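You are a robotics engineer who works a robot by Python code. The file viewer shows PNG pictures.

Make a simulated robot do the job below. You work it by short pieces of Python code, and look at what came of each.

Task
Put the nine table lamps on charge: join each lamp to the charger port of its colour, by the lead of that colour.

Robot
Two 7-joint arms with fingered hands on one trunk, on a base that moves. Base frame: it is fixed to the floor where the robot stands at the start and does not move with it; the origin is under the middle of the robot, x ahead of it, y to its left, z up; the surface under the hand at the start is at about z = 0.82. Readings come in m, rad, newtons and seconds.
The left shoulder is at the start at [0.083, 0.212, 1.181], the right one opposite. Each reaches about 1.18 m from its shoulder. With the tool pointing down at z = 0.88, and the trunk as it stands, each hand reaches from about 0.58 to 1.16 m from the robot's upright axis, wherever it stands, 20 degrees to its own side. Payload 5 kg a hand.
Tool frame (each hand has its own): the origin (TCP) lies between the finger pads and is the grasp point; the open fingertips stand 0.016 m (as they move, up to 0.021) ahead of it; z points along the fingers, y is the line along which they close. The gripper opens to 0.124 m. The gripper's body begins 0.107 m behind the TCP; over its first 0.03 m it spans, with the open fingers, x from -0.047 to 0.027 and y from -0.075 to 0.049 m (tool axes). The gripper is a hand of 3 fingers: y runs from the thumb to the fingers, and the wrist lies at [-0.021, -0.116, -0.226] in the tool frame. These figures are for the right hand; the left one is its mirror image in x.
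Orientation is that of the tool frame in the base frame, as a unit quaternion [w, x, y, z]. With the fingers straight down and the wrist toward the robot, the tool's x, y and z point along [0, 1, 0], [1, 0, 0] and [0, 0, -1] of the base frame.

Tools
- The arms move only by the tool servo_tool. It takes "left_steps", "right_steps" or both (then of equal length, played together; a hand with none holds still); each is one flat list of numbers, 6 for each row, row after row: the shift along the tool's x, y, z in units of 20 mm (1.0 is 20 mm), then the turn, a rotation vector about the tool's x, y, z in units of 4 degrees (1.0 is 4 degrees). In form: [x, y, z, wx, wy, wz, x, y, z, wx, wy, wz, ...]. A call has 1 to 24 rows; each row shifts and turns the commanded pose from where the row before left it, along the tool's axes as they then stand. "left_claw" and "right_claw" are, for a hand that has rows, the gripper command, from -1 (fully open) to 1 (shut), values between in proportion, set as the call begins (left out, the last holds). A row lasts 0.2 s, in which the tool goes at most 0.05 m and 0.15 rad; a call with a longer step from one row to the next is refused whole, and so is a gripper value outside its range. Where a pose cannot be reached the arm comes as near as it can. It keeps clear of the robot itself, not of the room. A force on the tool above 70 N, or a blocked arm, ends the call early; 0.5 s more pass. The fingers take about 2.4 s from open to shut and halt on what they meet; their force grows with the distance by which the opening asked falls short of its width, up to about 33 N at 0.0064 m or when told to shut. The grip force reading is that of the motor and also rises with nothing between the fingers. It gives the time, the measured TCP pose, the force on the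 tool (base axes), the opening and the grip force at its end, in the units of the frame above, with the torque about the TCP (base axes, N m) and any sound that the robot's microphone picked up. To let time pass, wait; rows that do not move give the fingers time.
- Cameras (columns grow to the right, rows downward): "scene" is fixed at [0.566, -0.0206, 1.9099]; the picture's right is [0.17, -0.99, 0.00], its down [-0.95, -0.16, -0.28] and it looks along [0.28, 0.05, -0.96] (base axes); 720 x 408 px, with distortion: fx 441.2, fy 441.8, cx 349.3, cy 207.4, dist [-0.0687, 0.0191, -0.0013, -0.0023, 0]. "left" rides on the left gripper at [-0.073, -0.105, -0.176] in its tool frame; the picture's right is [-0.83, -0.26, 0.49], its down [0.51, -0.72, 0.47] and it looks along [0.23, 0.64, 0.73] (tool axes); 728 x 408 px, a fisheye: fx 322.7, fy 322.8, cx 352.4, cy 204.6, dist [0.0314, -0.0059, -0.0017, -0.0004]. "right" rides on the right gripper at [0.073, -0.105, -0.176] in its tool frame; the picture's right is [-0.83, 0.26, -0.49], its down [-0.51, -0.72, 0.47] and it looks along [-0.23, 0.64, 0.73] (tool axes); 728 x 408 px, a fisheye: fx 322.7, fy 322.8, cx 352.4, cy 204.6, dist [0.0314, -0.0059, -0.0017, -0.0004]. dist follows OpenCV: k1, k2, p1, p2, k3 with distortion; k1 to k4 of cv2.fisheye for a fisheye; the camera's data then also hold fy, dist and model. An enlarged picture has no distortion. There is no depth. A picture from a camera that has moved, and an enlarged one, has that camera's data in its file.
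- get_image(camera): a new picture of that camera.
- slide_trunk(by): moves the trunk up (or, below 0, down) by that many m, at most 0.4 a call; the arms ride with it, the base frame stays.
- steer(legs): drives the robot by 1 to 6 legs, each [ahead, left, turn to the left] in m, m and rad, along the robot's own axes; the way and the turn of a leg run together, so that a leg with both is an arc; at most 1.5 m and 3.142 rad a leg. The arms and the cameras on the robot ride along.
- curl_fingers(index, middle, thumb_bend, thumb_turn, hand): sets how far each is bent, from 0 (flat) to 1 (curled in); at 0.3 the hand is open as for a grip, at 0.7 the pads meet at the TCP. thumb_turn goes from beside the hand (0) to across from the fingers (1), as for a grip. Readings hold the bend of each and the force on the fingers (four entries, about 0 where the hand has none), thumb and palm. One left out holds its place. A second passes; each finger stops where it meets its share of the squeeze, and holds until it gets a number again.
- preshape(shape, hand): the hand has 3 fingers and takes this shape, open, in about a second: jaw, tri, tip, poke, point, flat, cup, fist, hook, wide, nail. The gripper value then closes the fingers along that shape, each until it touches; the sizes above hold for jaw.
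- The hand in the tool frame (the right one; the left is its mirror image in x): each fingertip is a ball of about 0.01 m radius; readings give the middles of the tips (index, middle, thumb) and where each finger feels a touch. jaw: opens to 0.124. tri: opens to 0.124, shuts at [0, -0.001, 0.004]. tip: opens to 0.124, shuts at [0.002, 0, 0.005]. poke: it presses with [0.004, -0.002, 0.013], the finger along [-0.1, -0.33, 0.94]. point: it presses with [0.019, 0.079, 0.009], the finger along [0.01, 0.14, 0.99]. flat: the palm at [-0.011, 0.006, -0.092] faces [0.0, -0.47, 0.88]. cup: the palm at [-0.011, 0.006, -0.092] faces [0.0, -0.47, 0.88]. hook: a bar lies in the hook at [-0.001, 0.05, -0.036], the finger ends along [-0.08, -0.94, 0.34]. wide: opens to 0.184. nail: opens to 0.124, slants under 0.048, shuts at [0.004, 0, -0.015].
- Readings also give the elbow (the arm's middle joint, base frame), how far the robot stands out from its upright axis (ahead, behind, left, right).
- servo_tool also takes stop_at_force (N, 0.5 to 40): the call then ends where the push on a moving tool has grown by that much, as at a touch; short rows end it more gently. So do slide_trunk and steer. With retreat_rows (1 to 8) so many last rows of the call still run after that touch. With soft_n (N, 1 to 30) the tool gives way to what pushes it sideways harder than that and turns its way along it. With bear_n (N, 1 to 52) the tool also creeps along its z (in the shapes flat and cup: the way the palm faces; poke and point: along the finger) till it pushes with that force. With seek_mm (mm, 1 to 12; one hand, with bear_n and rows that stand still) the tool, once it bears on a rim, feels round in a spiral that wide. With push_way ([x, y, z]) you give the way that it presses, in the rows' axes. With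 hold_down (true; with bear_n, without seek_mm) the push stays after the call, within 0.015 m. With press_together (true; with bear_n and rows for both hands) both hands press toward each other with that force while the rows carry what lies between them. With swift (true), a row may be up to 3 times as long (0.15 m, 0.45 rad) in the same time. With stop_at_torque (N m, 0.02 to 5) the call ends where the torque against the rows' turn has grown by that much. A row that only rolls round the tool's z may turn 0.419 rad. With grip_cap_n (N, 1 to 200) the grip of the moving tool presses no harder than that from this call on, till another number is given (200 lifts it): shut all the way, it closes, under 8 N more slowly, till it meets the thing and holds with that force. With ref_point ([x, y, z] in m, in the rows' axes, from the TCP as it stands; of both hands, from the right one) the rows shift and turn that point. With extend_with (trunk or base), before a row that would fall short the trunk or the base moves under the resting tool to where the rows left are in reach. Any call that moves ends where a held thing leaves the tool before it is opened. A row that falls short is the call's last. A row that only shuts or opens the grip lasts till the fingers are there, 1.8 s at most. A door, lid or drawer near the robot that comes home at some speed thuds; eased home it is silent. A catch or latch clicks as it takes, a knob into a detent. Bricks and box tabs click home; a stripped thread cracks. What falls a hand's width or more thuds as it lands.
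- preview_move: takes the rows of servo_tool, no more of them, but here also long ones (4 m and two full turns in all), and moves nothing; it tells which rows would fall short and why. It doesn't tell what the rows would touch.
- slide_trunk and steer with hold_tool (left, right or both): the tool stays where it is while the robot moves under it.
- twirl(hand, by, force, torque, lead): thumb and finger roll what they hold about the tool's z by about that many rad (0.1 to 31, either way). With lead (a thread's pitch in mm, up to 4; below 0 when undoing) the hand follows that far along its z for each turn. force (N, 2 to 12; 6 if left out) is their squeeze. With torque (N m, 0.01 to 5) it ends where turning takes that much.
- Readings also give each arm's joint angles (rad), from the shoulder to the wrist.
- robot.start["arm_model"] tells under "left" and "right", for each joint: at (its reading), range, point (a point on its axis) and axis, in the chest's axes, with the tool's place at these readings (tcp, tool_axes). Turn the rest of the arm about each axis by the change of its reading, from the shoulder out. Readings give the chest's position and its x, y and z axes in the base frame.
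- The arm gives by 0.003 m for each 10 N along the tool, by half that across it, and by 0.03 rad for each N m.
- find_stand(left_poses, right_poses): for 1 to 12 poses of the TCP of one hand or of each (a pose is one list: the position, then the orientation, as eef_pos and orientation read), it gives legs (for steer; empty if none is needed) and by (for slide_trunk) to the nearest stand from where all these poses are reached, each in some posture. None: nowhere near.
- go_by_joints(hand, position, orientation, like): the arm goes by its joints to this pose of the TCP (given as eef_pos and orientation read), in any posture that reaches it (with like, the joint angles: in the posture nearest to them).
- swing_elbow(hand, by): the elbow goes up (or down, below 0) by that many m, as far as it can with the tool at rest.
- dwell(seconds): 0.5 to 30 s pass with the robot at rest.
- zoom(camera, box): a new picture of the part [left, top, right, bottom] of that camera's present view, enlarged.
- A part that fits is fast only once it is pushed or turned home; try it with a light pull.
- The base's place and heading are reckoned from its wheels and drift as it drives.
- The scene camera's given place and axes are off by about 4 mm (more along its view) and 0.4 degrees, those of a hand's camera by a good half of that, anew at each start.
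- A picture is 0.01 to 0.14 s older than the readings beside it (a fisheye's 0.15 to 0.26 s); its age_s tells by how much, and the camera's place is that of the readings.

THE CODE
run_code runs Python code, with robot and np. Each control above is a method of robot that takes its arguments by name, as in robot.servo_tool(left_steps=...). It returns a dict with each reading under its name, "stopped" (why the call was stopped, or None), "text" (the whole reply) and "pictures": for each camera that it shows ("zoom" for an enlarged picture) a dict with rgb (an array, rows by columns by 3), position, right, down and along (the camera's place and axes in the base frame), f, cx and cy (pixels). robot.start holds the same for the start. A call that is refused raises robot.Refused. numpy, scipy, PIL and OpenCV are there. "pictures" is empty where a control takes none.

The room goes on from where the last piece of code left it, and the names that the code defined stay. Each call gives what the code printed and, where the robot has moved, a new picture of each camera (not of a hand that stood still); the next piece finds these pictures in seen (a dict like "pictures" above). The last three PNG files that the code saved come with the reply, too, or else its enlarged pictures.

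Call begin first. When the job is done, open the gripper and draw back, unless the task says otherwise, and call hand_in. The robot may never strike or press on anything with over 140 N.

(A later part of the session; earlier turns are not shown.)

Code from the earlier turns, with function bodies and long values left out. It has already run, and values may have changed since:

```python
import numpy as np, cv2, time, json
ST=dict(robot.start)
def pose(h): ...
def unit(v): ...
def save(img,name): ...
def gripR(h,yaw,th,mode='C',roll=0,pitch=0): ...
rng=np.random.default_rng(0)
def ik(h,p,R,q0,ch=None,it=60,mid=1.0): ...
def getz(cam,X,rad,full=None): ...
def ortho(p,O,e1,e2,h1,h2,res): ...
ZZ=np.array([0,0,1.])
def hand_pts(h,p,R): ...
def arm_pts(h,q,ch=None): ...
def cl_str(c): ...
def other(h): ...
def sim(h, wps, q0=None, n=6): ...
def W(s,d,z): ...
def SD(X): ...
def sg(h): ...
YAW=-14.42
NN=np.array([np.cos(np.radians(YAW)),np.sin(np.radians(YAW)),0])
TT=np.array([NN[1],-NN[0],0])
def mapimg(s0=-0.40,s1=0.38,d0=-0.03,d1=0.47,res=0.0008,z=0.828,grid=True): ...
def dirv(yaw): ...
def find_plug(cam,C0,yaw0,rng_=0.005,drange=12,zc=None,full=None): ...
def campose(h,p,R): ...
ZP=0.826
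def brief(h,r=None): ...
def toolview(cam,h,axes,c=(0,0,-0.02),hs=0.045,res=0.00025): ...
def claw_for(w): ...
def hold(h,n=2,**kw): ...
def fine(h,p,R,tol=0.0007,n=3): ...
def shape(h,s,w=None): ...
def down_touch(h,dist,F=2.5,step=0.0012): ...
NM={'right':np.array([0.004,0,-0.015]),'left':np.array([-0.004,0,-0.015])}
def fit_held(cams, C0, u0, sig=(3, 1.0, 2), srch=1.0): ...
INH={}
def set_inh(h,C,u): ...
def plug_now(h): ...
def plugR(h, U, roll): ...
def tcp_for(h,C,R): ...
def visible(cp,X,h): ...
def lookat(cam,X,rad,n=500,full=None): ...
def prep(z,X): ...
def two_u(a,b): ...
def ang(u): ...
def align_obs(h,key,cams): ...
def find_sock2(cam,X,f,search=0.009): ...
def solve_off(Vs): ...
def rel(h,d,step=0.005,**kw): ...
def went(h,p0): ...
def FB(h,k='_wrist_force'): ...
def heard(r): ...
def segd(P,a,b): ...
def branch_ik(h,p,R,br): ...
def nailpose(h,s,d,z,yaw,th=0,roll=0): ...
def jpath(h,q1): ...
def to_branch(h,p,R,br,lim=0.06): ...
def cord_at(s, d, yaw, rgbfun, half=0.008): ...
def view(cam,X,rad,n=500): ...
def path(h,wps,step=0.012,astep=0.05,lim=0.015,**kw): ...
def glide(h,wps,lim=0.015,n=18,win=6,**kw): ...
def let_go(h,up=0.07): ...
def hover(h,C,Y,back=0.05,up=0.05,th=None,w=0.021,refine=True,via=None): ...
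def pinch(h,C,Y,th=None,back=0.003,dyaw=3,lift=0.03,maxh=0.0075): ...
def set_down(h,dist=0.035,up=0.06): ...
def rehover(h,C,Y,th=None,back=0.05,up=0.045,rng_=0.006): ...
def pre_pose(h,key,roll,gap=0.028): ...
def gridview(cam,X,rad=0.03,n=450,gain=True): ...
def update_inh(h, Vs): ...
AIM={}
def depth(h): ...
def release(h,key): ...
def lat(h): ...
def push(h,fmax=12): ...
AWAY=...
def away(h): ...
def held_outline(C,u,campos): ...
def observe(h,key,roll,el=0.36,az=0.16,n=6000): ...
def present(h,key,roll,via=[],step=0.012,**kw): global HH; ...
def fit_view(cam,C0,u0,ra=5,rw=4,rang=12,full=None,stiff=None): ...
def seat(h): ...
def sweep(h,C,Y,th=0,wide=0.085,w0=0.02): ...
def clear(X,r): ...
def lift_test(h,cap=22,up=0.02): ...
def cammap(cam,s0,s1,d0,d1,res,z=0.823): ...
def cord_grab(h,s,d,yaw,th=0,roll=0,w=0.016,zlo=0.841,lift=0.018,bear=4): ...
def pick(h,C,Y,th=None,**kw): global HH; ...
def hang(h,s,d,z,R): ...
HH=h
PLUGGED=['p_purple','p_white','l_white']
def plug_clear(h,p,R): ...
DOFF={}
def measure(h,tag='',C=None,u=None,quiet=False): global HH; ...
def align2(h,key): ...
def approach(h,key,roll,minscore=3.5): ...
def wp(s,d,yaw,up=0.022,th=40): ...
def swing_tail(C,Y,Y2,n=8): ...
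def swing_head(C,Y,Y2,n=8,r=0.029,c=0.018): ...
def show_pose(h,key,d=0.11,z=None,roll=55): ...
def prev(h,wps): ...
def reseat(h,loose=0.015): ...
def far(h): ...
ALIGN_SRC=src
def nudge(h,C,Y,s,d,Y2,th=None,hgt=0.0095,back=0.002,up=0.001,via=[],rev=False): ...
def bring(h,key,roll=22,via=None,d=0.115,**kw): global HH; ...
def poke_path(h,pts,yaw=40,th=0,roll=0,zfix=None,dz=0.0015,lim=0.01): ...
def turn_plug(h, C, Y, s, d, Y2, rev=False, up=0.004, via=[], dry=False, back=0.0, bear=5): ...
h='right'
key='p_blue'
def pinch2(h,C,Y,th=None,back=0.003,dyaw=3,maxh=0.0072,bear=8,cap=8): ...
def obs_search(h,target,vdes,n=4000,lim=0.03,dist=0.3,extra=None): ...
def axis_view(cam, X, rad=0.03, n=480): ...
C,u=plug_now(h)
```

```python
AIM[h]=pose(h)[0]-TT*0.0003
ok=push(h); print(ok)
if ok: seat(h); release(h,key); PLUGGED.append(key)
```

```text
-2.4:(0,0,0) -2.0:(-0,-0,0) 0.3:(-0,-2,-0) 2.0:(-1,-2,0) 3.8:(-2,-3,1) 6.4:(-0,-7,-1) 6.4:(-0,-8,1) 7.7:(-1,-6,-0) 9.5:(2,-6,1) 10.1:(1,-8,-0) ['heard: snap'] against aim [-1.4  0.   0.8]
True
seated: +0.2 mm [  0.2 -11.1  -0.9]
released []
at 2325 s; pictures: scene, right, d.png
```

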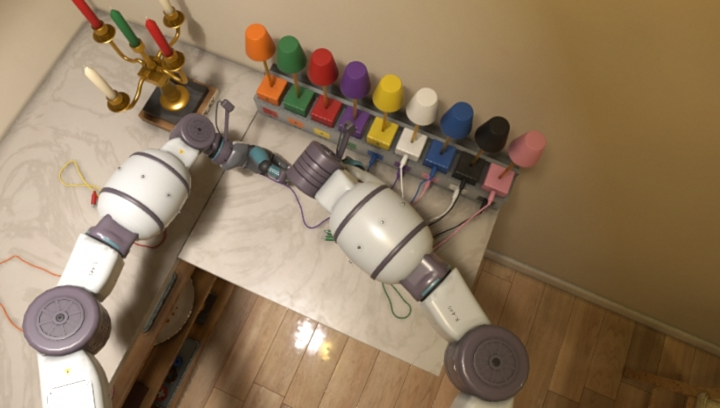

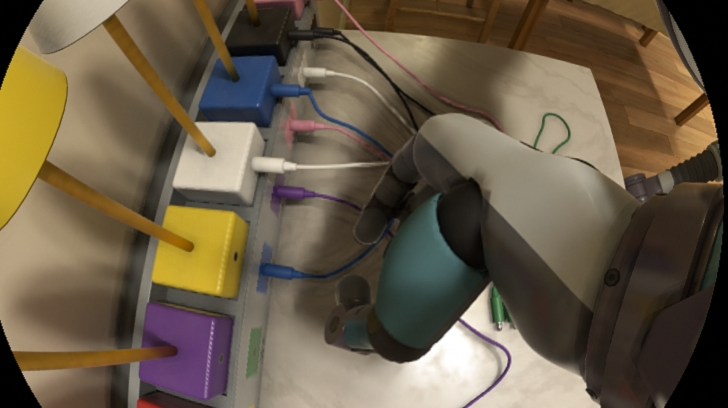

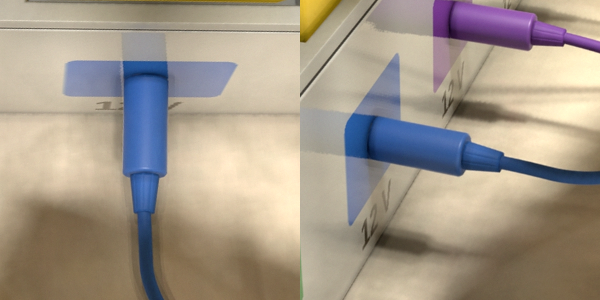

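```python
away('right'); away('left'); hold('left'); save(mapimg(-0.42,0.3,-0.02,0.44,0.0009),'a.png')
keep=dict(INH)
for hh in ('left','right'):
    t=np.radians(34); INH[hh]=(np.array([0.002*sg(hh),-0.003,-0.009]),unit(np.array([np.cos(t)*sg(hh),-0.09,np.sin(t)])))
    for k in ('l_yellow','p_green','l_purple','p_yellow','l_red','p_orange','l_green','p_red','l_orange'):
        out=[]
        for roll in (15,22):
            w,q=sim(hh,[show_pose(hh,k),pre_pose(hh,k,roll,0.045),pre_pose(hh,k,roll,-0.009)]); out.append('lamp %d cand %d wall %d jm %d e %d'%tuple(round(w[x]*1000) for x in('lamp','cand','wall','jm','-e')))
        print(hh,k,out)
INH.update(keep)
```

```text
path right err [-1.4 -1.8 -2.5] 0.21 F [0.1 0.1 0.4] []
path left err [ 0.8  1.3 -0.8] 0.43 F [-0.2  0.7 -0.1] []
left l_yellow ['lamp 15 cand 180 wall 76 jm 562 e 0', 'lamp 17 cand 180 wall 76 jm 602 e 0']
left p_green ['lamp 14 cand 176 wall 82 jm 660 e 0', 'lamp 14 cand 176 wall 82 jm 674 e 0']
left l_purple ['lamp 15 cand 176 wall 76 jm 618 e 0', 'lamp 17 cand 176 wall 76 jm 668 e 0']
left p_yellow ['lamp 14 cand 165 wall 82 jm 661 e 0', 'lamp 14 cand 165 wall 82 jm 676 e 0']
left l_red ['lamp 16 cand 164 wall 76 jm 671 e 0', 'lamp 18 cand 164 wall 76 jm 674 e 0']
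left p_orange ['lamp 14 cand 103 wall 82 jm 666 e 0', 'lamp 14 cand 103 wall 82 jm 677 e 0']
left l_green ['lamp 16 cand 103 wall 76 jm 675 e 0', 'lamp 18 cand 103 wall 76 jm 675 e 0']
left p_red ['lamp 14 cand 39 wall 82 jm 680 e 0', 'lamp 14 cand 39 wall 82 jm 680 e 0']
left l_orange ['lamp 16 cand 39 wall 76 jm 677 e 0', 'lamp 18 cand 39 wall 76 jm 677 e 0']
right l_yellow ['lamp 17 cand 284 wall 77 jm 156 e 0', 'lamp 19 cand 307 wall 77 jm 156 e 0']
right p_green ['lamp 18 cand 214 wall 86 jm 11 e -5', 'lamp 14 cand 233 wall 82 jm 150 e 0']
right l_purple ['lamp 18 cand 210 wall 78 jm 67 e -2', 'lamp 19 cand 232 wall 76 jm 150 e 0']
right p_yellow ['lamp 15 cand 205 wall 83 jm 0 e -105', 'lamp 35 cand 178 wall 102 jm 35 e -49']
right l_red ['lamp 39 cand 171 wall 99 jm 0 e -63', 'lamp 36 cand 175 wall 96 jm 58 e -47']
right p_orange ['lamp 47 cand 167 wall 114 jm 0 e -110', 'lamp 49 cand 167 wall 114 jm 0 e -97']
right l_green ['lamp 54 cand 162 wall 114 jm 0 e -107', 'lamp 48 cand 162 wall 108 jm 0 e -95']
right p_red ['lamp 5 cand 97 wall 69 jm 0 e -257', 'lamp 60 cand 97 wall 126 jm 0 e -136']
right l_orange ['lamp 11 cand 97 wall 62 jm 0 e -255', 'lamp 68 cand 97 wall 122 jm 0 e -134']
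at 2333 s; pictures: scene, right, left, a.png
```

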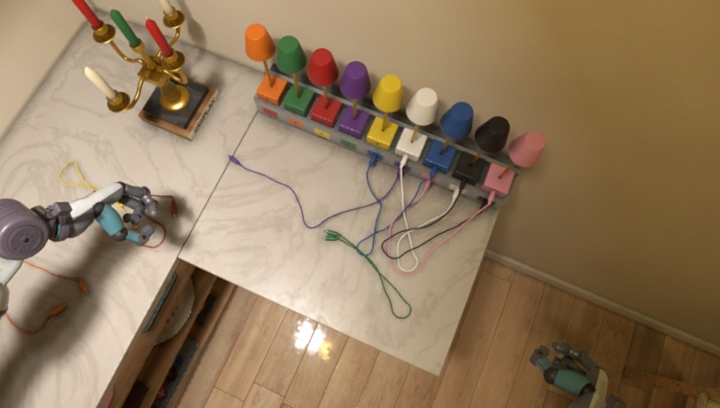

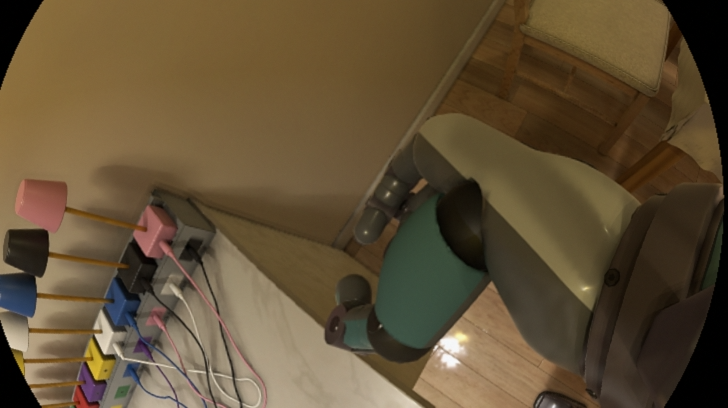

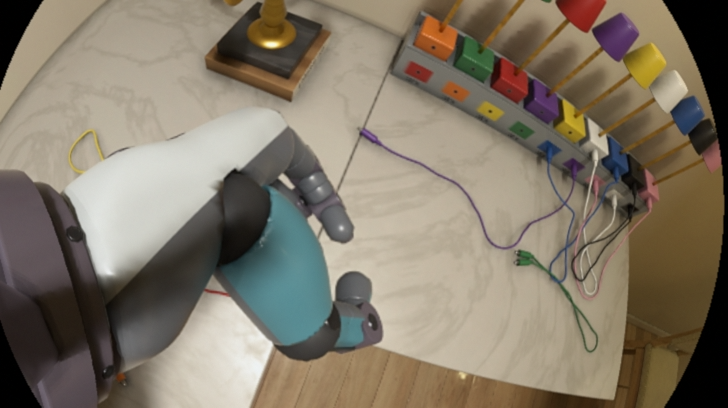

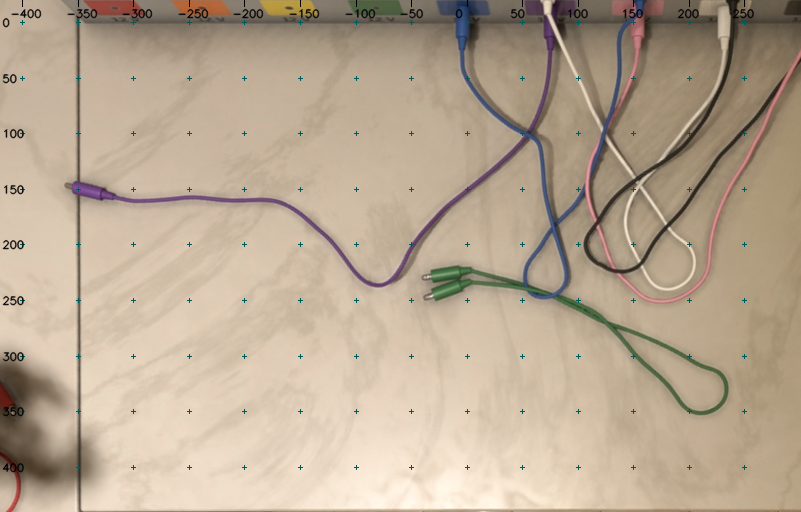

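```python
G1,Y1,i1=find_plug('scene',W(-0.021,0.226,ZP),YAW+100,0.004,12)
G2,Y2,i2=find_plug('scene',W(-0.021,0.241,ZP),YAW+112,0.004,12); save(np.hstack([i1,i2]),'b.png')
h='left'; m=(G1+dirv(Y1)*0.022+G2+dirv(Y2)*0.022)/2; ms=SD(m); print(ms)
pts=[W(ms[0]-0.011,ms[1]+0.002,ZP),W(ms[0]+0.002,ms[1],ZP),W(-0.020,0.236,ZP),W(-0.016,0.26,ZP),W(-0.004,0.295,ZP),W(0.014,0.325,ZP)]
poke_path(h,pts,yaw=40,th=0)
shape(h,'nail',0.021); far(h); hold(h); save(mapimg(-0.2,0.3,0.1,0.44,0.0007),'a.png')
```

```text
plug scene [-19.3 225.9 826. ] yaw 84.7 score 7.74
plug scene [-18.6 240.8 826. ] yaw 95.5 score 7.97
[-0.0401  0.2388  0.826 ]
plan lamp 192 tip 214 wall 241 cand 191 tab 46 jm 433 -e -0 oth 285
path left err [-0.7 -0.5 -0.2] 0.19 F [-0.7  0.7 -0.7] []
STOPPED stopped in row 15 (left hand): the force on the tool changed by as much as was asked; the commanded pose now lies on the row's line, as far along as the tool got
tip at [-51.1 239.2 832.5] None
path left err [ 4.1 -2.3  2. ] 0.11 F [0.4 0.1 0.1] []
at 2366 s; pictures: scene, left, b.png, a.png
```

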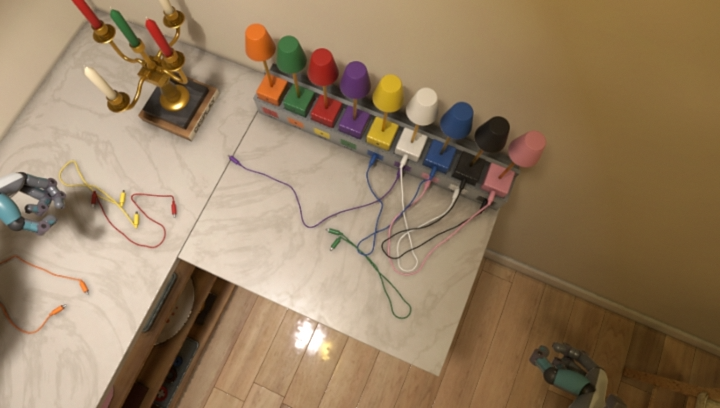

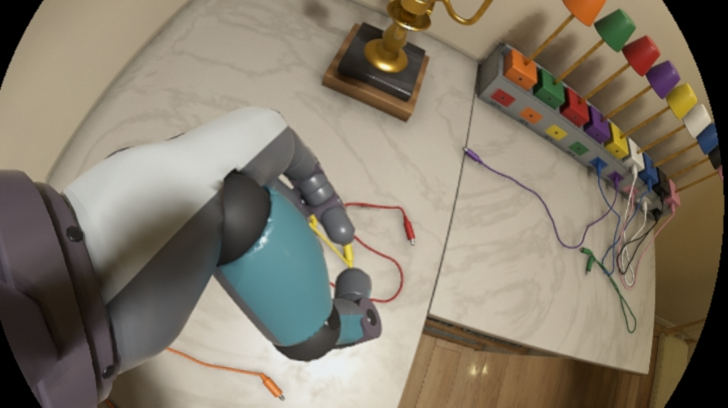

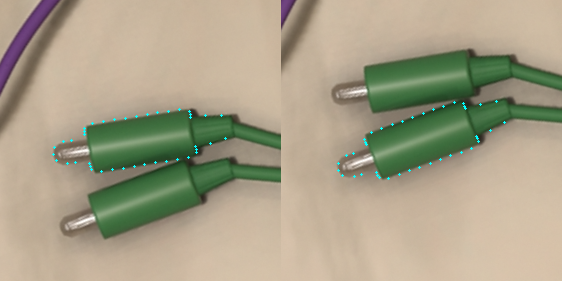

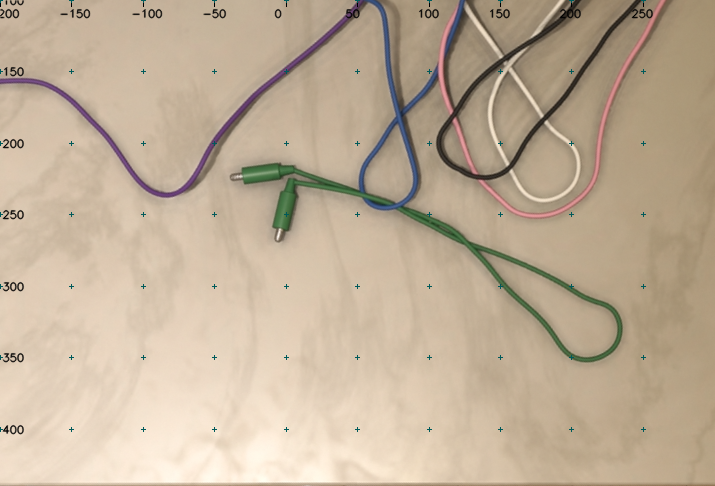

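```python
G2,Y2,i2=find_plug('scene',W(-0.001,0.248,ZP),YAW+168,0.004,12); Y2=YAW+(Y2-YAW)%360
turn_plug('right',G2,Y2,-0.04,0.37,Y2-150,dry=True)
turn_plug('left',G2,Y2,-0.04,0.37,Y2-110,rev=True,dry=True)
turn_plug('left',G2,Y2,-0.04,0.37,Y2-125,rev=True,dry=True)
for s,d in ((-0.04,0.37),(-0.135,0.3),(-0.12,0.38),(-0.25,0.15),(-0.25,0.3)):
    out=[]
    for yaw in (45,30,15,0,-30,-60,-90):
        R=gripR('left',YAW+yaw,40); w,q=sim('left',[(W(s,d,0.95)-R@NM['left'],R),(W(s,d,0.83)-R@NM['left'],R)]); out.append('%d:%d/%d'%(yaw,w['jm']*1000,w['-e']*1000))
    print(s,d,out)
```

```text
plug scene [ -0.8 247.7 826. ] yaw 154.8 score 7.62
lamp 139 tip 196 wall 152 cand 331 tab 31 jm 0 -e -110 oth 291 [ 2.29 -0.04 -2.07  1.51 -1.47  1.72 -0.18]
lamp 186 tip 235 wall 159 cand 167 tab 31 jm 312 -e -0 oth 279 [ 2.09  0.95 -1.85  2.05 -2.02  0.72 -2.65]
lamp 186 tip 235 wall 159 cand 167 tab 31 jm 0 -e -38 oth 279 [ 2.21  0.92 -2.    1.97 -1.66  0.58 -3.  ]
-0.04 0.37 ['45:167/0', '30:185/0', '15:174/0', '0:155/0', '-30:0/-14', '-60:155/0', '-90:389/0']
-0.135 0.3 ['45:188/0', '30:203/0', '15:224/0', '0:283/0', '-30:6/0', '-60:378/0', '-90:258/0']
-0.12 0.38 ['45:129/0', '30:146/0', '15:162/0', '0:171/0', '-30:0/-28', '-60:258/0', '-90:367/0']
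-0.25 0.15 ['45:236/0', '30:313/0', '15:425/0', '0:307/0', '-30:201/0', '-60:412/0', '-90:0/-55']
-0.25 0.3 ['45:172/0', '30:182/0', '15:259/0', '0:175/0', '-30:74/0', '-60:424/0', '-90:0/-4']
at 2366 s; pictures: 2822_zoom.png
```

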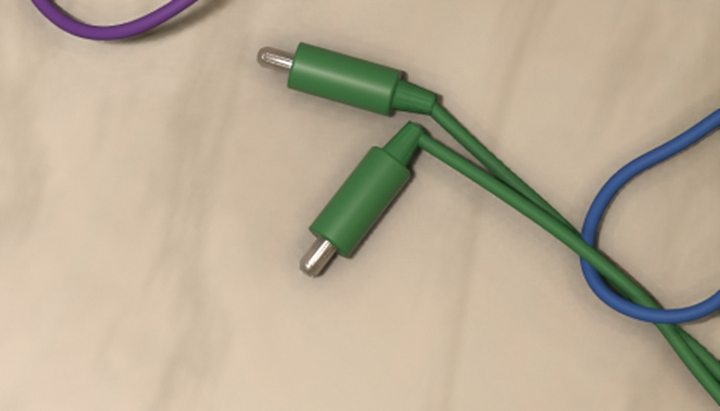

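```python
turn_plug('left',G2,Y2,-0.04,0.365,Y2-113,rev=True,back=-0.002,up=0.004)
far('left'); hold('left'); save(mapimg(-0.2,0.3,0.1,0.44,0.0007),'a.png')
```

```text
lamp 186 tip 235 wall 159 cand 167 tab 31 jm 264 -e -0 oth 279 [ 2.12  0.94 -1.88  2.02 -1.95  0.68 -2.74]
path left err [-3.7  0.6 -1. ] 0.41 F [ 0.6 -1.1 -0.6] []
plug left [  0.3 243.9 826. ] yaw 153.0 score 4.39
STOPPED stopped in row 14 (left hand): the force on the tool changed by as much as was asked; the commanded pose now lies on the row's line, as far along as the tool got
nails off (along, across, up) [ 0.7 -0.3  5.1] [[-0.0102, 0.0143, -0.004], None, None]
pressed [0.3 0.1 4.4] [[-0.0102, 0.0148, -0.0044], None, [0.0027, -0.0142, -0.005]] [-0.6  0.   3.7]
l t 2382.2 SD [ -1.4 248.3 815.1] F [-0.8, 1.5, 5.7] open 0.0074 grip 8.5 ff [9.0, 0.1, 0.1, 0.0, 5.5, 0.1]
   tips [-0.0056, 0.0118, -0.0155] [-0.003, -0.0145, -0.0181] touch [[-0.007, 0.0088, -0.0098], None, [-0.0035, -0.0056, -0.0147]] stopped None
closed [1.2 0.9 4.1]
grip 10.7 [[-0.0044, 0.0058, -0.0113], None, [-0.0033, -0.0056, -0.0134]]
path left err [-0.7 -0.7 -0.6] 0.23 F [-0.1  0.3  0.8] []
[[-0.0048, 0.0032, -0.0112], None, [-0.0037, -0.0054, -0.0127]]
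STOPPED stopped in row 6 (left hand): the force on the tool changed by as much as was asked; the commanded pose now lies on the row's line, as far along as the tool got
down True [-39. 364. 827.]
path left err [-1.3  0.4  1.6] 0.34 F [-0.6 -0.1 -0.3] []
at 2403 s; pictures: scene, left, b.png, a.png
```

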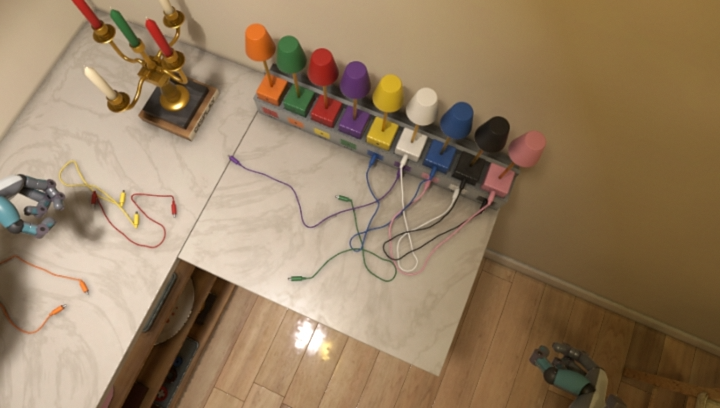

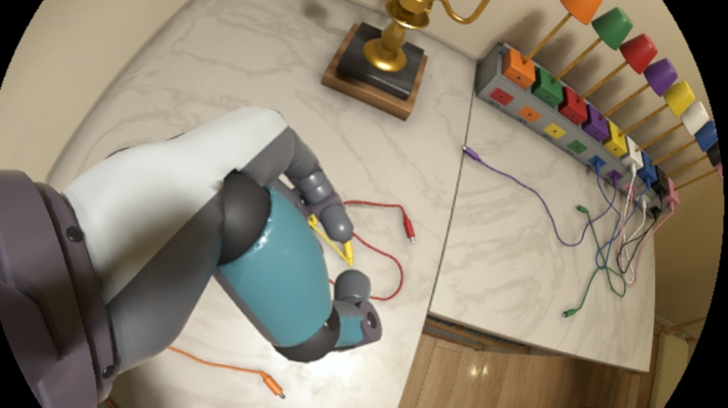

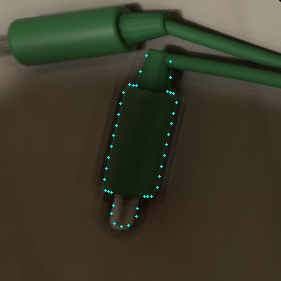

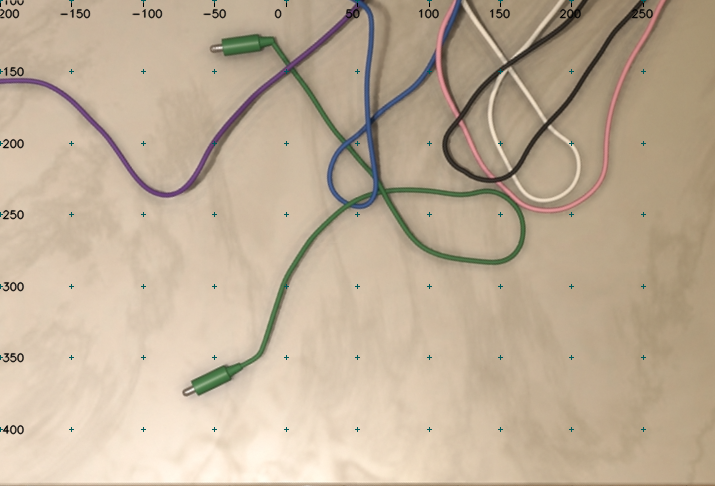

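```python
h='right'; C,Y,im=find_plug('scene',W(-0.030,0.131,ZP),YAW+99,0.005,12)
C,Y,im2=hover(h,C,Y); save(np.hstack([im,im2]),'b.png')
C2,Y2=nudge(h,C,Y,-0.075,0.105,YAW+15,up=0.002)
rel(h,ZZ*0.04,step=0.015); away(h); hold(h); save(mapimg(-0.2,0.3,0.0,0.44,0.0008),'a.png')
```

```text
plug scene [-31.6 130.8 826. ] yaw 83.2 score 7.83
path right err [ 1.1 -0.4 -1.8] 0.18 F [ 0.5 -0.8  0. ] []
at the plug: lamp 66 tip 98 wall 151 cand 374 tab 10 jm 494 -e -0 oth 543 [2.098, 0.621, -1.901, 1.576, -2.3, 0.456, -1.3]
plug right [-28.7 132.5 826. ] yaw 82.9 score 7.46
plan lamp 68 tip 84 wall 153 cand 250 tab 14 jm 154 -e -0 oth 332
nudge: nails off by [1.2 0.  9. ] None
  held 0.0031 [[0.0, 0.0042, -0.0066], None, [0.0017, -0.0085, -0.0062]]
path right err [-0.1  1.7 -0.4] 0.39 F [-0.9 -0.4  1. ] []
  still [[-0.0001, 0.0036, -0.0058], None, [0.0014, -0.0072, -0.008]]
path right err [-1.2 -2.  -3.3] 0.56 F [ 0.4 -0.5  0. ] []
at 2437 s; pictures: scene, right, b.png, a.png
```

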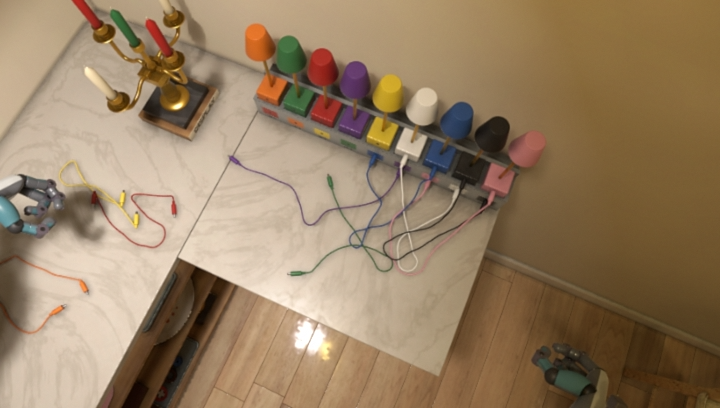

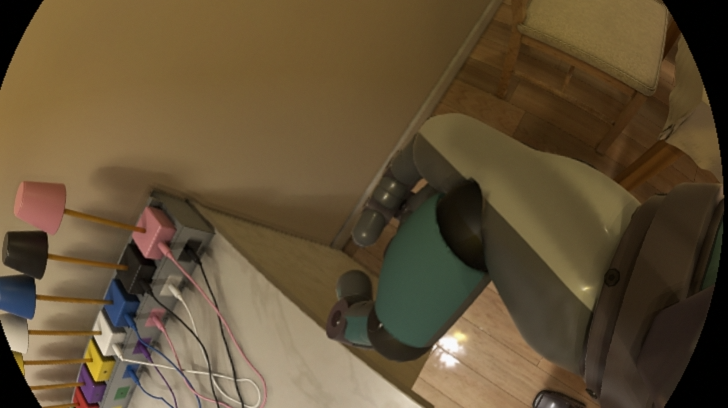

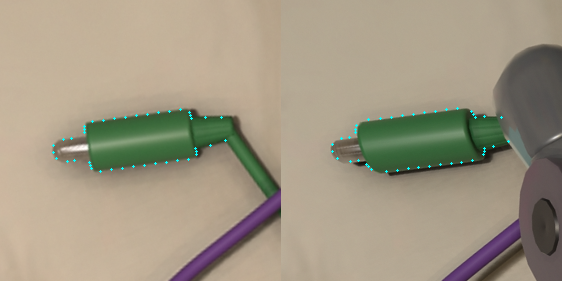

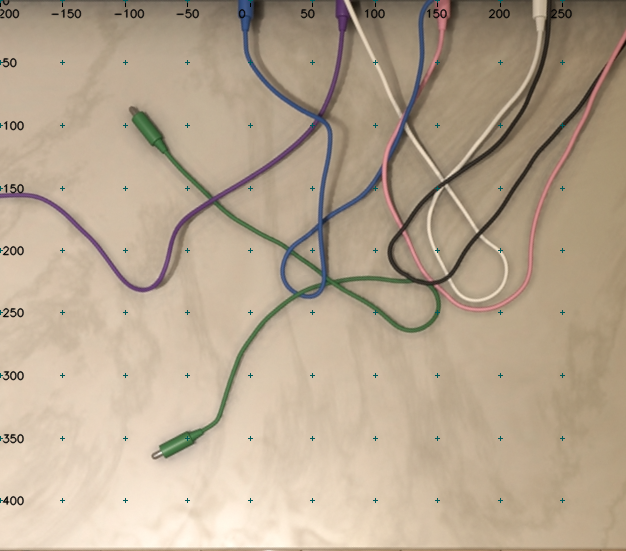

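```python
h='left'; C,Y,im=find_plug('scene',W(-0.082,0.102,ZP),YAW+35,0.005,12)
R=gripR(h,Y+3,40); w,q=sim(h,[AWAY[h],(C+ZZ*0.13-dirv(Y)*0.05-R@NM[h],R),(C+ZZ*0.035-R@NM[h],R),(C+ZZ*0.004-R@NM[h],R)]); print(cl_str(w),np.round(q,2)); assert w['lamp']>0.012 and w['jm']>0.05
C,Y,im2=hover(h,C,Y,via=[AWAY[h]]); save(np.hstack([im,im2]),'a.png')
pick(h,C,Y,back=0.004)
```

```text
plug scene [-82. 102. 826.] yaw 23.8 score 7.49
lamp 54 tip 73 wall 133 cand 163 tab 9 jm 201 -e -0 oth 279 [ 2.08  0.04 -2.08  0.95 -1.99  1.73  0.1 ]
path left err [ 0.1  0.7 -1.7] 0.13 F [ 0.6 -0.4 -1.1] []
at the plug: lamp 72 tip 73 wall 140 cand 314 tab 10 jm 259 -e -0 oth 295 [2.157, 0.113, -2.025, 1.203, -2.0, 1.833, 0.175]
plug left [-80.9 101.8 826. ] yaw 23.2 score 7.04
STOPPED stopped in row 12 (left hand): the force on the tool changed by as much as was asked; the commanded pose now lies on the row's line, as far along as the tool got
nails off (along, across, up) [ 0.1 -0.3  6. ] [None, None, [0.0025, -0.0242, -0.0058]]
pressed [-0.1  0.3  4.4] [None, None, [0.0034, -0.024, -0.0065]] [ 1.1 -0.2  9. ]
l t 2456.6 SD [-81.1  98.4 815.1] F [1.5, -1.4, 7.7] open 0.0055 grip 7.8 ff [7.0, 0.0, 0.1, 0.0, 14.4, 0.0]
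   tips [-0.0062, 0.0098, -0.0147] [-0.0055, -0.0154, -0.0175] touch [[-0.0047, 0.003, -0.013], None, [-0.0012, -0.014, -0.0103]] stopped None
closed [ 0.3 -2.1  3.2]
grip 8.4 [[-0.0047, 0.0038, -0.0114], None, [-0.0038, -0.0081, -0.0121]]
own view 6.31 [ 3.5 -2.4 -0.3] squeeze 8.3
at 2460 s; pictures: scene, left, a.png, p.png
```

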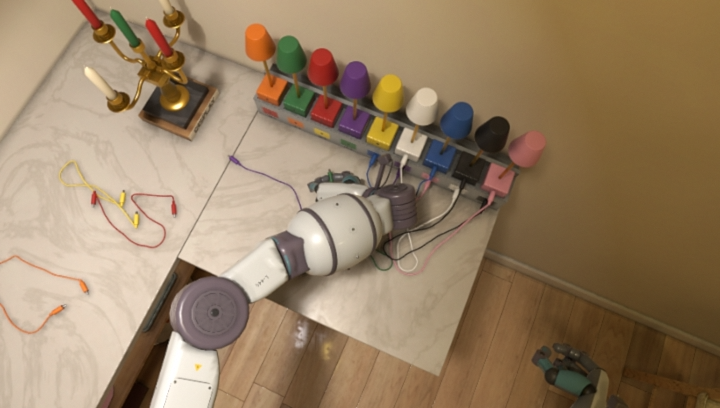

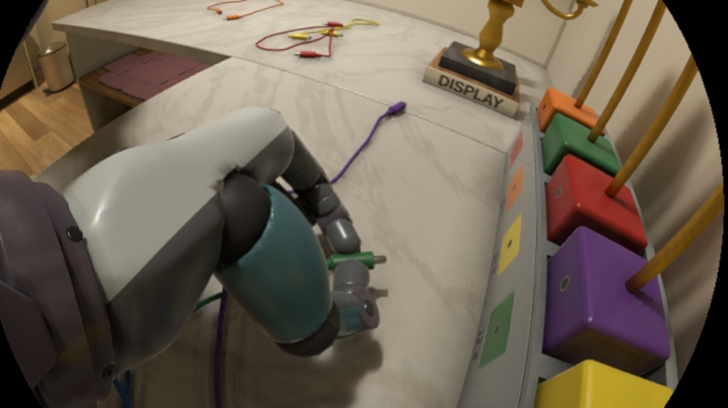

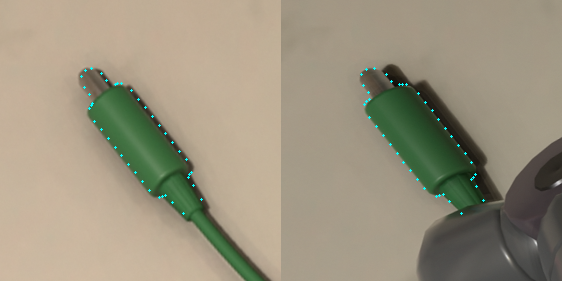

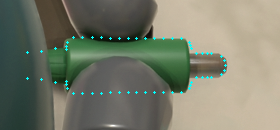

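```python
def own_fit(h):
    global HH; HH=h
    a=fit_view(h,*plug_now(h)); set_inh(h,a['C'],a['u']); return a
own_fit(h); key='p_green'; bring(h,key,22)
```

```text
lamp 20 tip 0 wall 85 cand 258 tab 29 jm 241 -e -0 oth 312 [ 2.05  0.32 -1.77  1.13 -2.14  1.21 -0.42]
path left err [ 0.5 -1.3 -1.4] 0.49 F [-0.7 -0.2 -0.6] []
[[-0.0037, 0.003, -0.0117], None, [-0.0035, -0.0073, -0.011]]
final pose lamp 20 tip 0 wall 85 cand 283 tab 33 jm 0.67 e 0.0000
obs cost 0.14 cam [0.2887 0.1085 1.0229] tcp [0.0909 0.1368 0.9214] lamp 69 tip 111 wall 144 cand 501 tab 42 jm 178 -e -0 oth 124
path right err [-0.7  1.8 -0.2] 0.31 F [-0.3  0.   0. ] []
 [5.8, 6.9] in hand [-7.2 -1.6 -6.5] [-0.859 -0.04   0.51 ] tilt 30.7 yaw +7.3 pitch +1.9
  side view offset [ 0.1 -4.  -0.2]
 [6.2, 6.8] in hand [-7.3 -1.5 -6.6] [-0.858 -0.05   0.511] tilt 30.8 yaw +6.9 pitch +2.3
  side view offset [ 0.1 -4.1 -0.3]
12 {} lamp 19 tip 4 wall 89 cand 279 tab 40 jm 651 -e -0 oth 66
22 {} lamp 19 tip 4 wall 89 cand 278 tab 33 jm 703 -e -0 oth 93
30 {} lamp 19 tip 4 wall 89 cand 276 tab 27 jm 739 -e -0 oth 113
at 2471 s; pictures: scene, right, left, b.png
```

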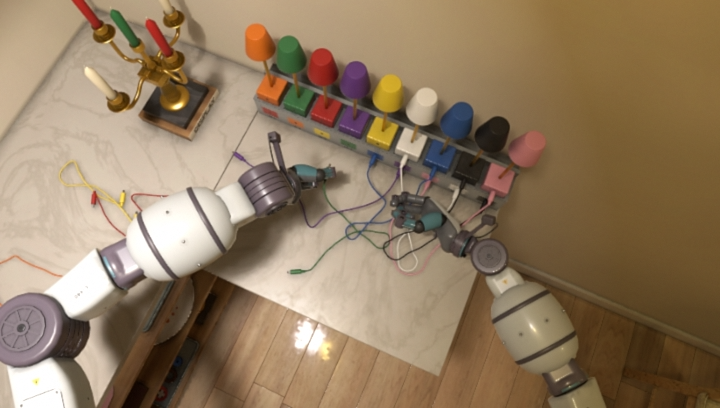

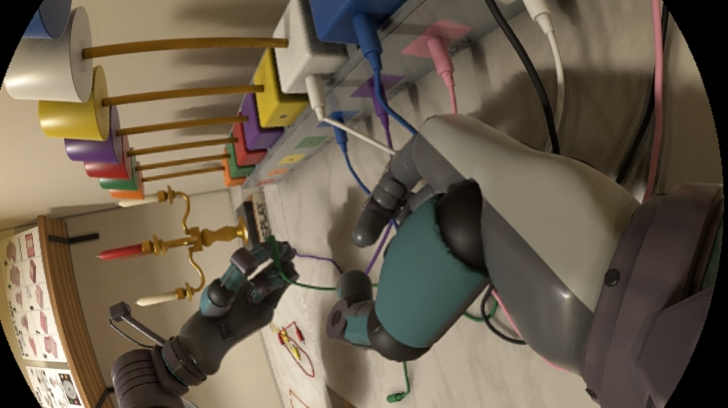

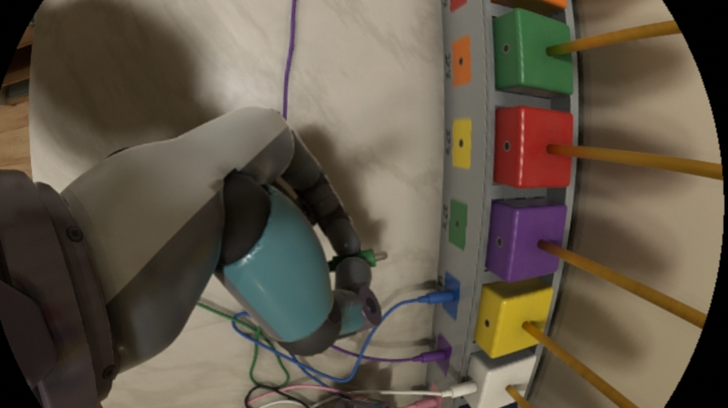

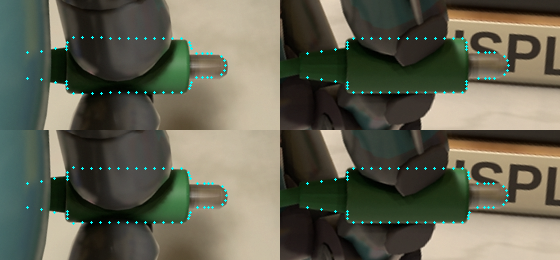

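```python
def go_in(h,key,roll):
    path(h,[pre_pose(h,key,roll,0.045)],step=0.008,astep=0.05,lim=0.008); approach(h,key,roll)
    C,u=plug_now(h); save(np.hstack([axis_view(c,C+u*0.010,0.03) for c in (h,other(h))]),'c.png')
def finish(h,key,ds=0,dz=0):
    AIM[h]=pose(h)[0]+TT*ds*1e-3+ZZ*dz*1e-3
    if abs(ds)+abs(dz)>0.8: rel(h,lat(h)*0.8); hold(h,2)
    ok=push(h); print(ok)
    if ok: seat(h); release(h,key); PLUGGED.append(key)
go_in(h,key,25)
```

```text
path left err [-0.5 -0.5  0. ] 0.22 F [-0.  -0.2  1.1] []
lamp 19 tip 4 wall 89 cand 277 tab 31 jm 718 -e -0 oth 101 {}
  left score 5.90 x [-1.7 -0.8  0.2] sock 0.86 [0.9 0.  4. ] wn [ 1.  -0.1] e 1.5
  right score 7.23 x [ 0.7  1.1 -0.1] sock 0.82 [13.7  0.   1. ] wn [ 0.43 -0.9 ] e 4.6
 off [ 1.1  0.  -4.4] gaps [22.9 22.7] lsq [ 1.1 22.8 -4.4]
 left over [ 0.2 -0.  -0.5] gap 2.1
at 2482 s; pictures: scene, left, b.png, c.png
```

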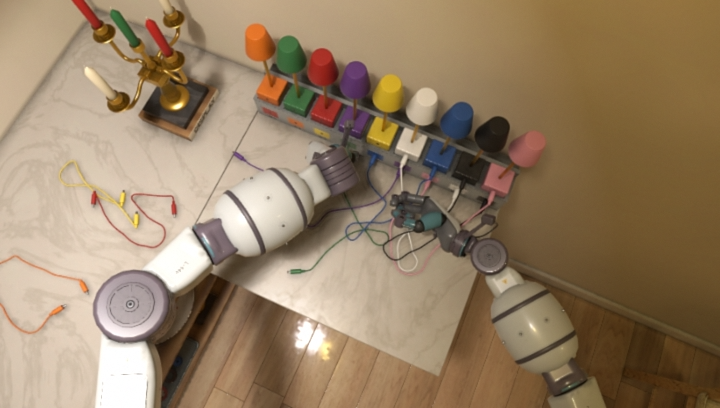

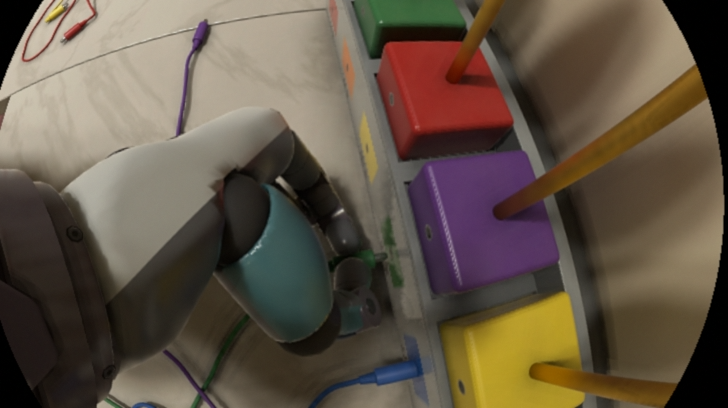

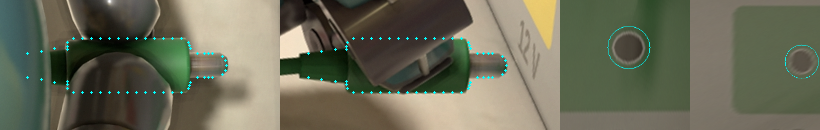

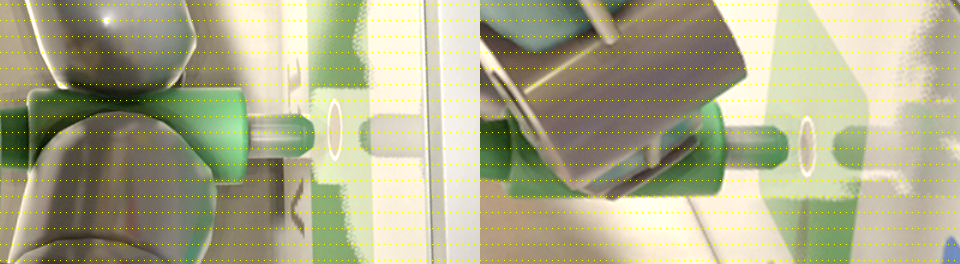

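```python
ALIGN_SRC=ALIGN_SRC.replace("(NN*(DOFF[h]@NN)*0.6 if cam!=h else 0)","((NN*(DOFF[h]@NN)*0.6 if cam=='left' else NN*0.0015) if cam!=h else 0)"); exec(ALIGN_SRC)
finish(h,key,ds=-0.6)
```

```text
-0.7:(-0,-0,-0) 0.8:(-0,-1,-0) 2.6:(-0,-1,-1) 6.0:(-0,-2,-0) 7.0:(-0,-3,-0) 8.6:(-0,-1,1) 9.4:(1,-4,2) 11.0:(-1,-9,-1) 11.2:(1,-9,0) 11.6:(0,-10,0) 13.8:(-0,-8,-0) 13.7:(0,-9,0) 15.6:(1,-9,-0) ['heard: snap'] against aim [0.1 0.  1.2]
True
seated: +-2.6 mm [  1.3 -17.3  -3.1]
released []
at 2513 s; pictures: scene, left, d.png
```

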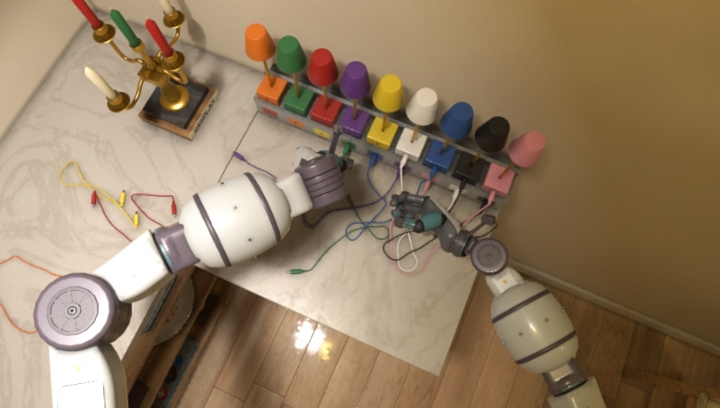

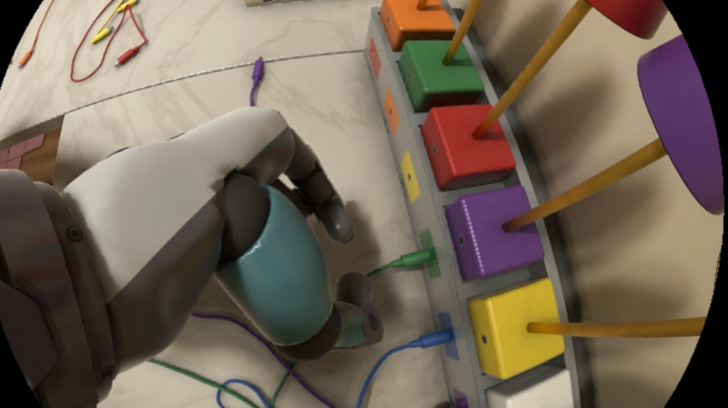

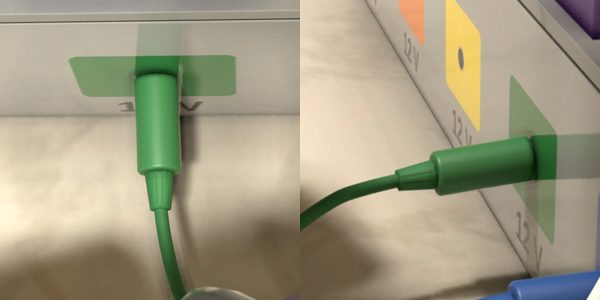

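```python
p,R=pose('left'); path('left',[(W(-0.1,0.2,1.0),R),(W(-0.2,0.38,1.03),AWAY['left'][1])],step=0.04,astep=0.13); hold('left')
save(mapimg(-0.42,0.1,0.0,0.3,0.0007),'a.png')
C,Y,im=find_plug('scene',W(-0.332,0.151,ZP),YAW+77,0.008,12); save(im,'b.png')
for th in (40,20,0):
  for dy in (0,-15):
    R=gripR('left',Y+dy,th); w,q=sim('left',[(C+ZZ*0.13-dirv(Y)*0.05-R@NM['left'],R),(C+ZZ*0.035-R@NM['left'],R),(C+ZZ*0.004-R@NM['left'],R)]); print(th,dy,cl_str(w),np.round(q,2))
```

```text
path left err [ 0.1  0.5 -2.6] 0.15 F [ 0.6  0.9 -0.1] []
plug scene [-336.9  139.1  826. ] yaw 51.7 score 5.24
40 0 lamp 33 tip 107 wall 111 cand 88 tab 9 jm 144 -e -0 oth 160 [ 1.98  0.16 -2.02  0.52 -1.99  1.75 -0.03]
40 -15 lamp 66 tip 108 wall 149 cand 84 tab 9 jm 224 -e -0 oth 155 [ 2.05  0.33 -2.03  0.91 -2.09  1.65 -0.02]
20 0 lamp 11 tip 113 wall 91 cand 96 tab 23 jm 120 -e -12 oth 224 [ 1.98  0.15 -1.87  0.37 -1.88  1.79 -0.35]
20 -15 lamp 31 tip 112 wall 106 cand 89 tab 20 jm 207 -e -0 oth 212 [ 2.05  0.27 -1.98  0.66 -1.86  1.68 -0.4 ]
0 0 lamp 16 tip 133 wall 86 cand 76 tab 44 jm 0 -e -52 oth 281 [ 2.05  0.23 -1.94  0.43 -1.54  1.89 -0.51]
0 -15 lamp -6 tip 125 wall 75 cand 102 tab 35 jm 95 -e -29 oth 267 [ 2.03  0.22 -1.91  0.44 -1.71  1.82 -0.75]
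at 2517 s; pictures: scene, left, a.png, b.png
```

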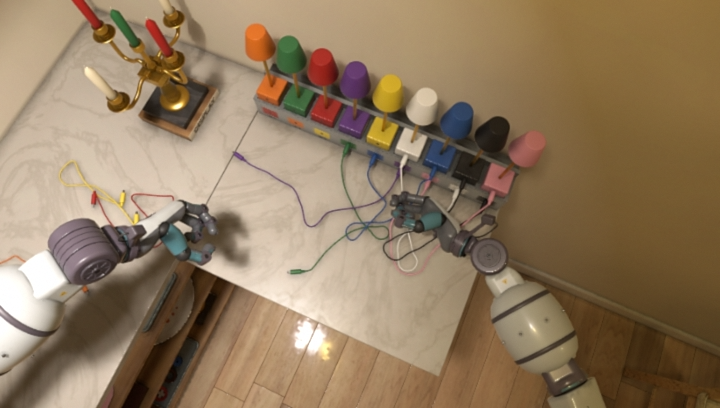

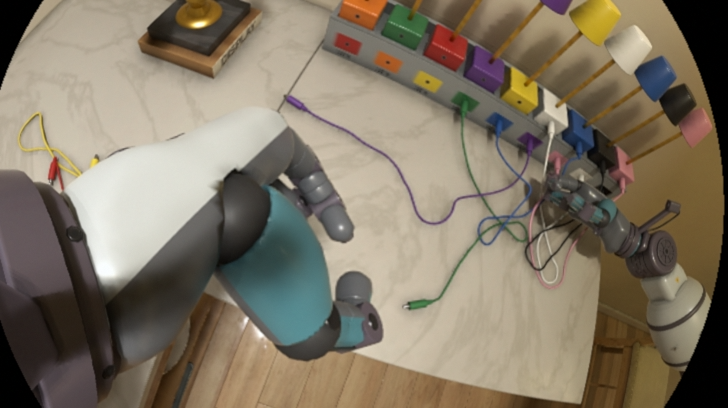

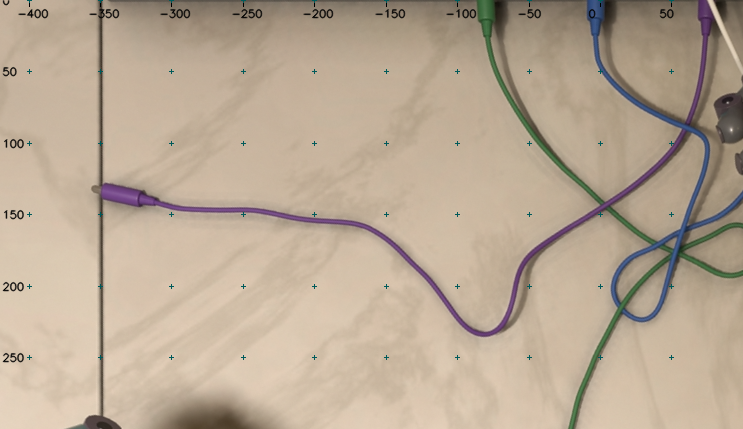

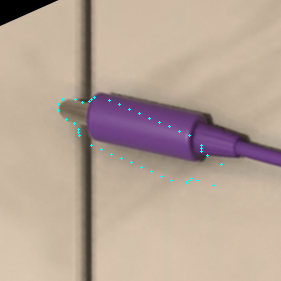

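```python
far('left'); h='right'; C,Y,im=find_plug('scene',W(-0.334,0.136,ZP),YAW+78,0.005,12)
p,R=pose(h); via=[(W(0.07,0.2,1.0),R)]
C,Y,im2=hover(h,C,Y,via=via); save(np.hstack([im,im2]),'b.png')
C2,Y2=nudge(h,C,Y,-0.255,0.125,YAW+25,up=0.002)
rel(h,ZZ*0.04,step=0.015); path(h,[(W(0.15,0.28,1.03),AWAY[h][1])],step=0.04,astep=0.13); hold(h); save(mapimg(-0.42,0.1,0.0,0.3,0.0007),'a.png')
```

```text
path left err [2.  0.3 0.7] 0.41 F [-0.   0.2 -0.1] []
plug scene [-334.4  135.9  826. ] yaw 63.9 score 7.73
path right err [-1.1  1.2 -3.3] 0.16 F [-0.2  1.2  0. ] []
at the plug: lamp 84 tip 104 wall 169 cand 84 tab 10 jm 200 -e -0 oth 264 [2.012, -0.028, -1.796, 1.077, -2.461, 0.867, -0.881]
plug right [-330.6  139.3  826. ] yaw 63.0 score 7.73
plan lamp 58 tip 35 wall 120 cand 92 tab 6 jm 0 -e -130 oth 204
Traceback (most recent call last):
  File "code213", line 4, in <module>
    C2,Y2=nudge(h,C,Y,-0.255,0.125,YAW+25,up=0.002)
          ~~~~~^^^^^^^^^^^^^^^^^^^^^^^^^^^^^^^^^^^^
  File "code179", line 13, in nudge
    assert min(w['lamp'],w['cand'],w['wall'],w['tab'],w['oth'])>0.004 and w['-e']>-0.003
           ^^^^^^^^^^^^^^^^^^^^^^^^^^^^^^^^^^^^^^^^^^^^^^^^^^^^^^^^^^^^^^^^^^^^^^^^^^^^^
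AssertionError
at 2527 s; pictures: scene, right, left, b.png
```

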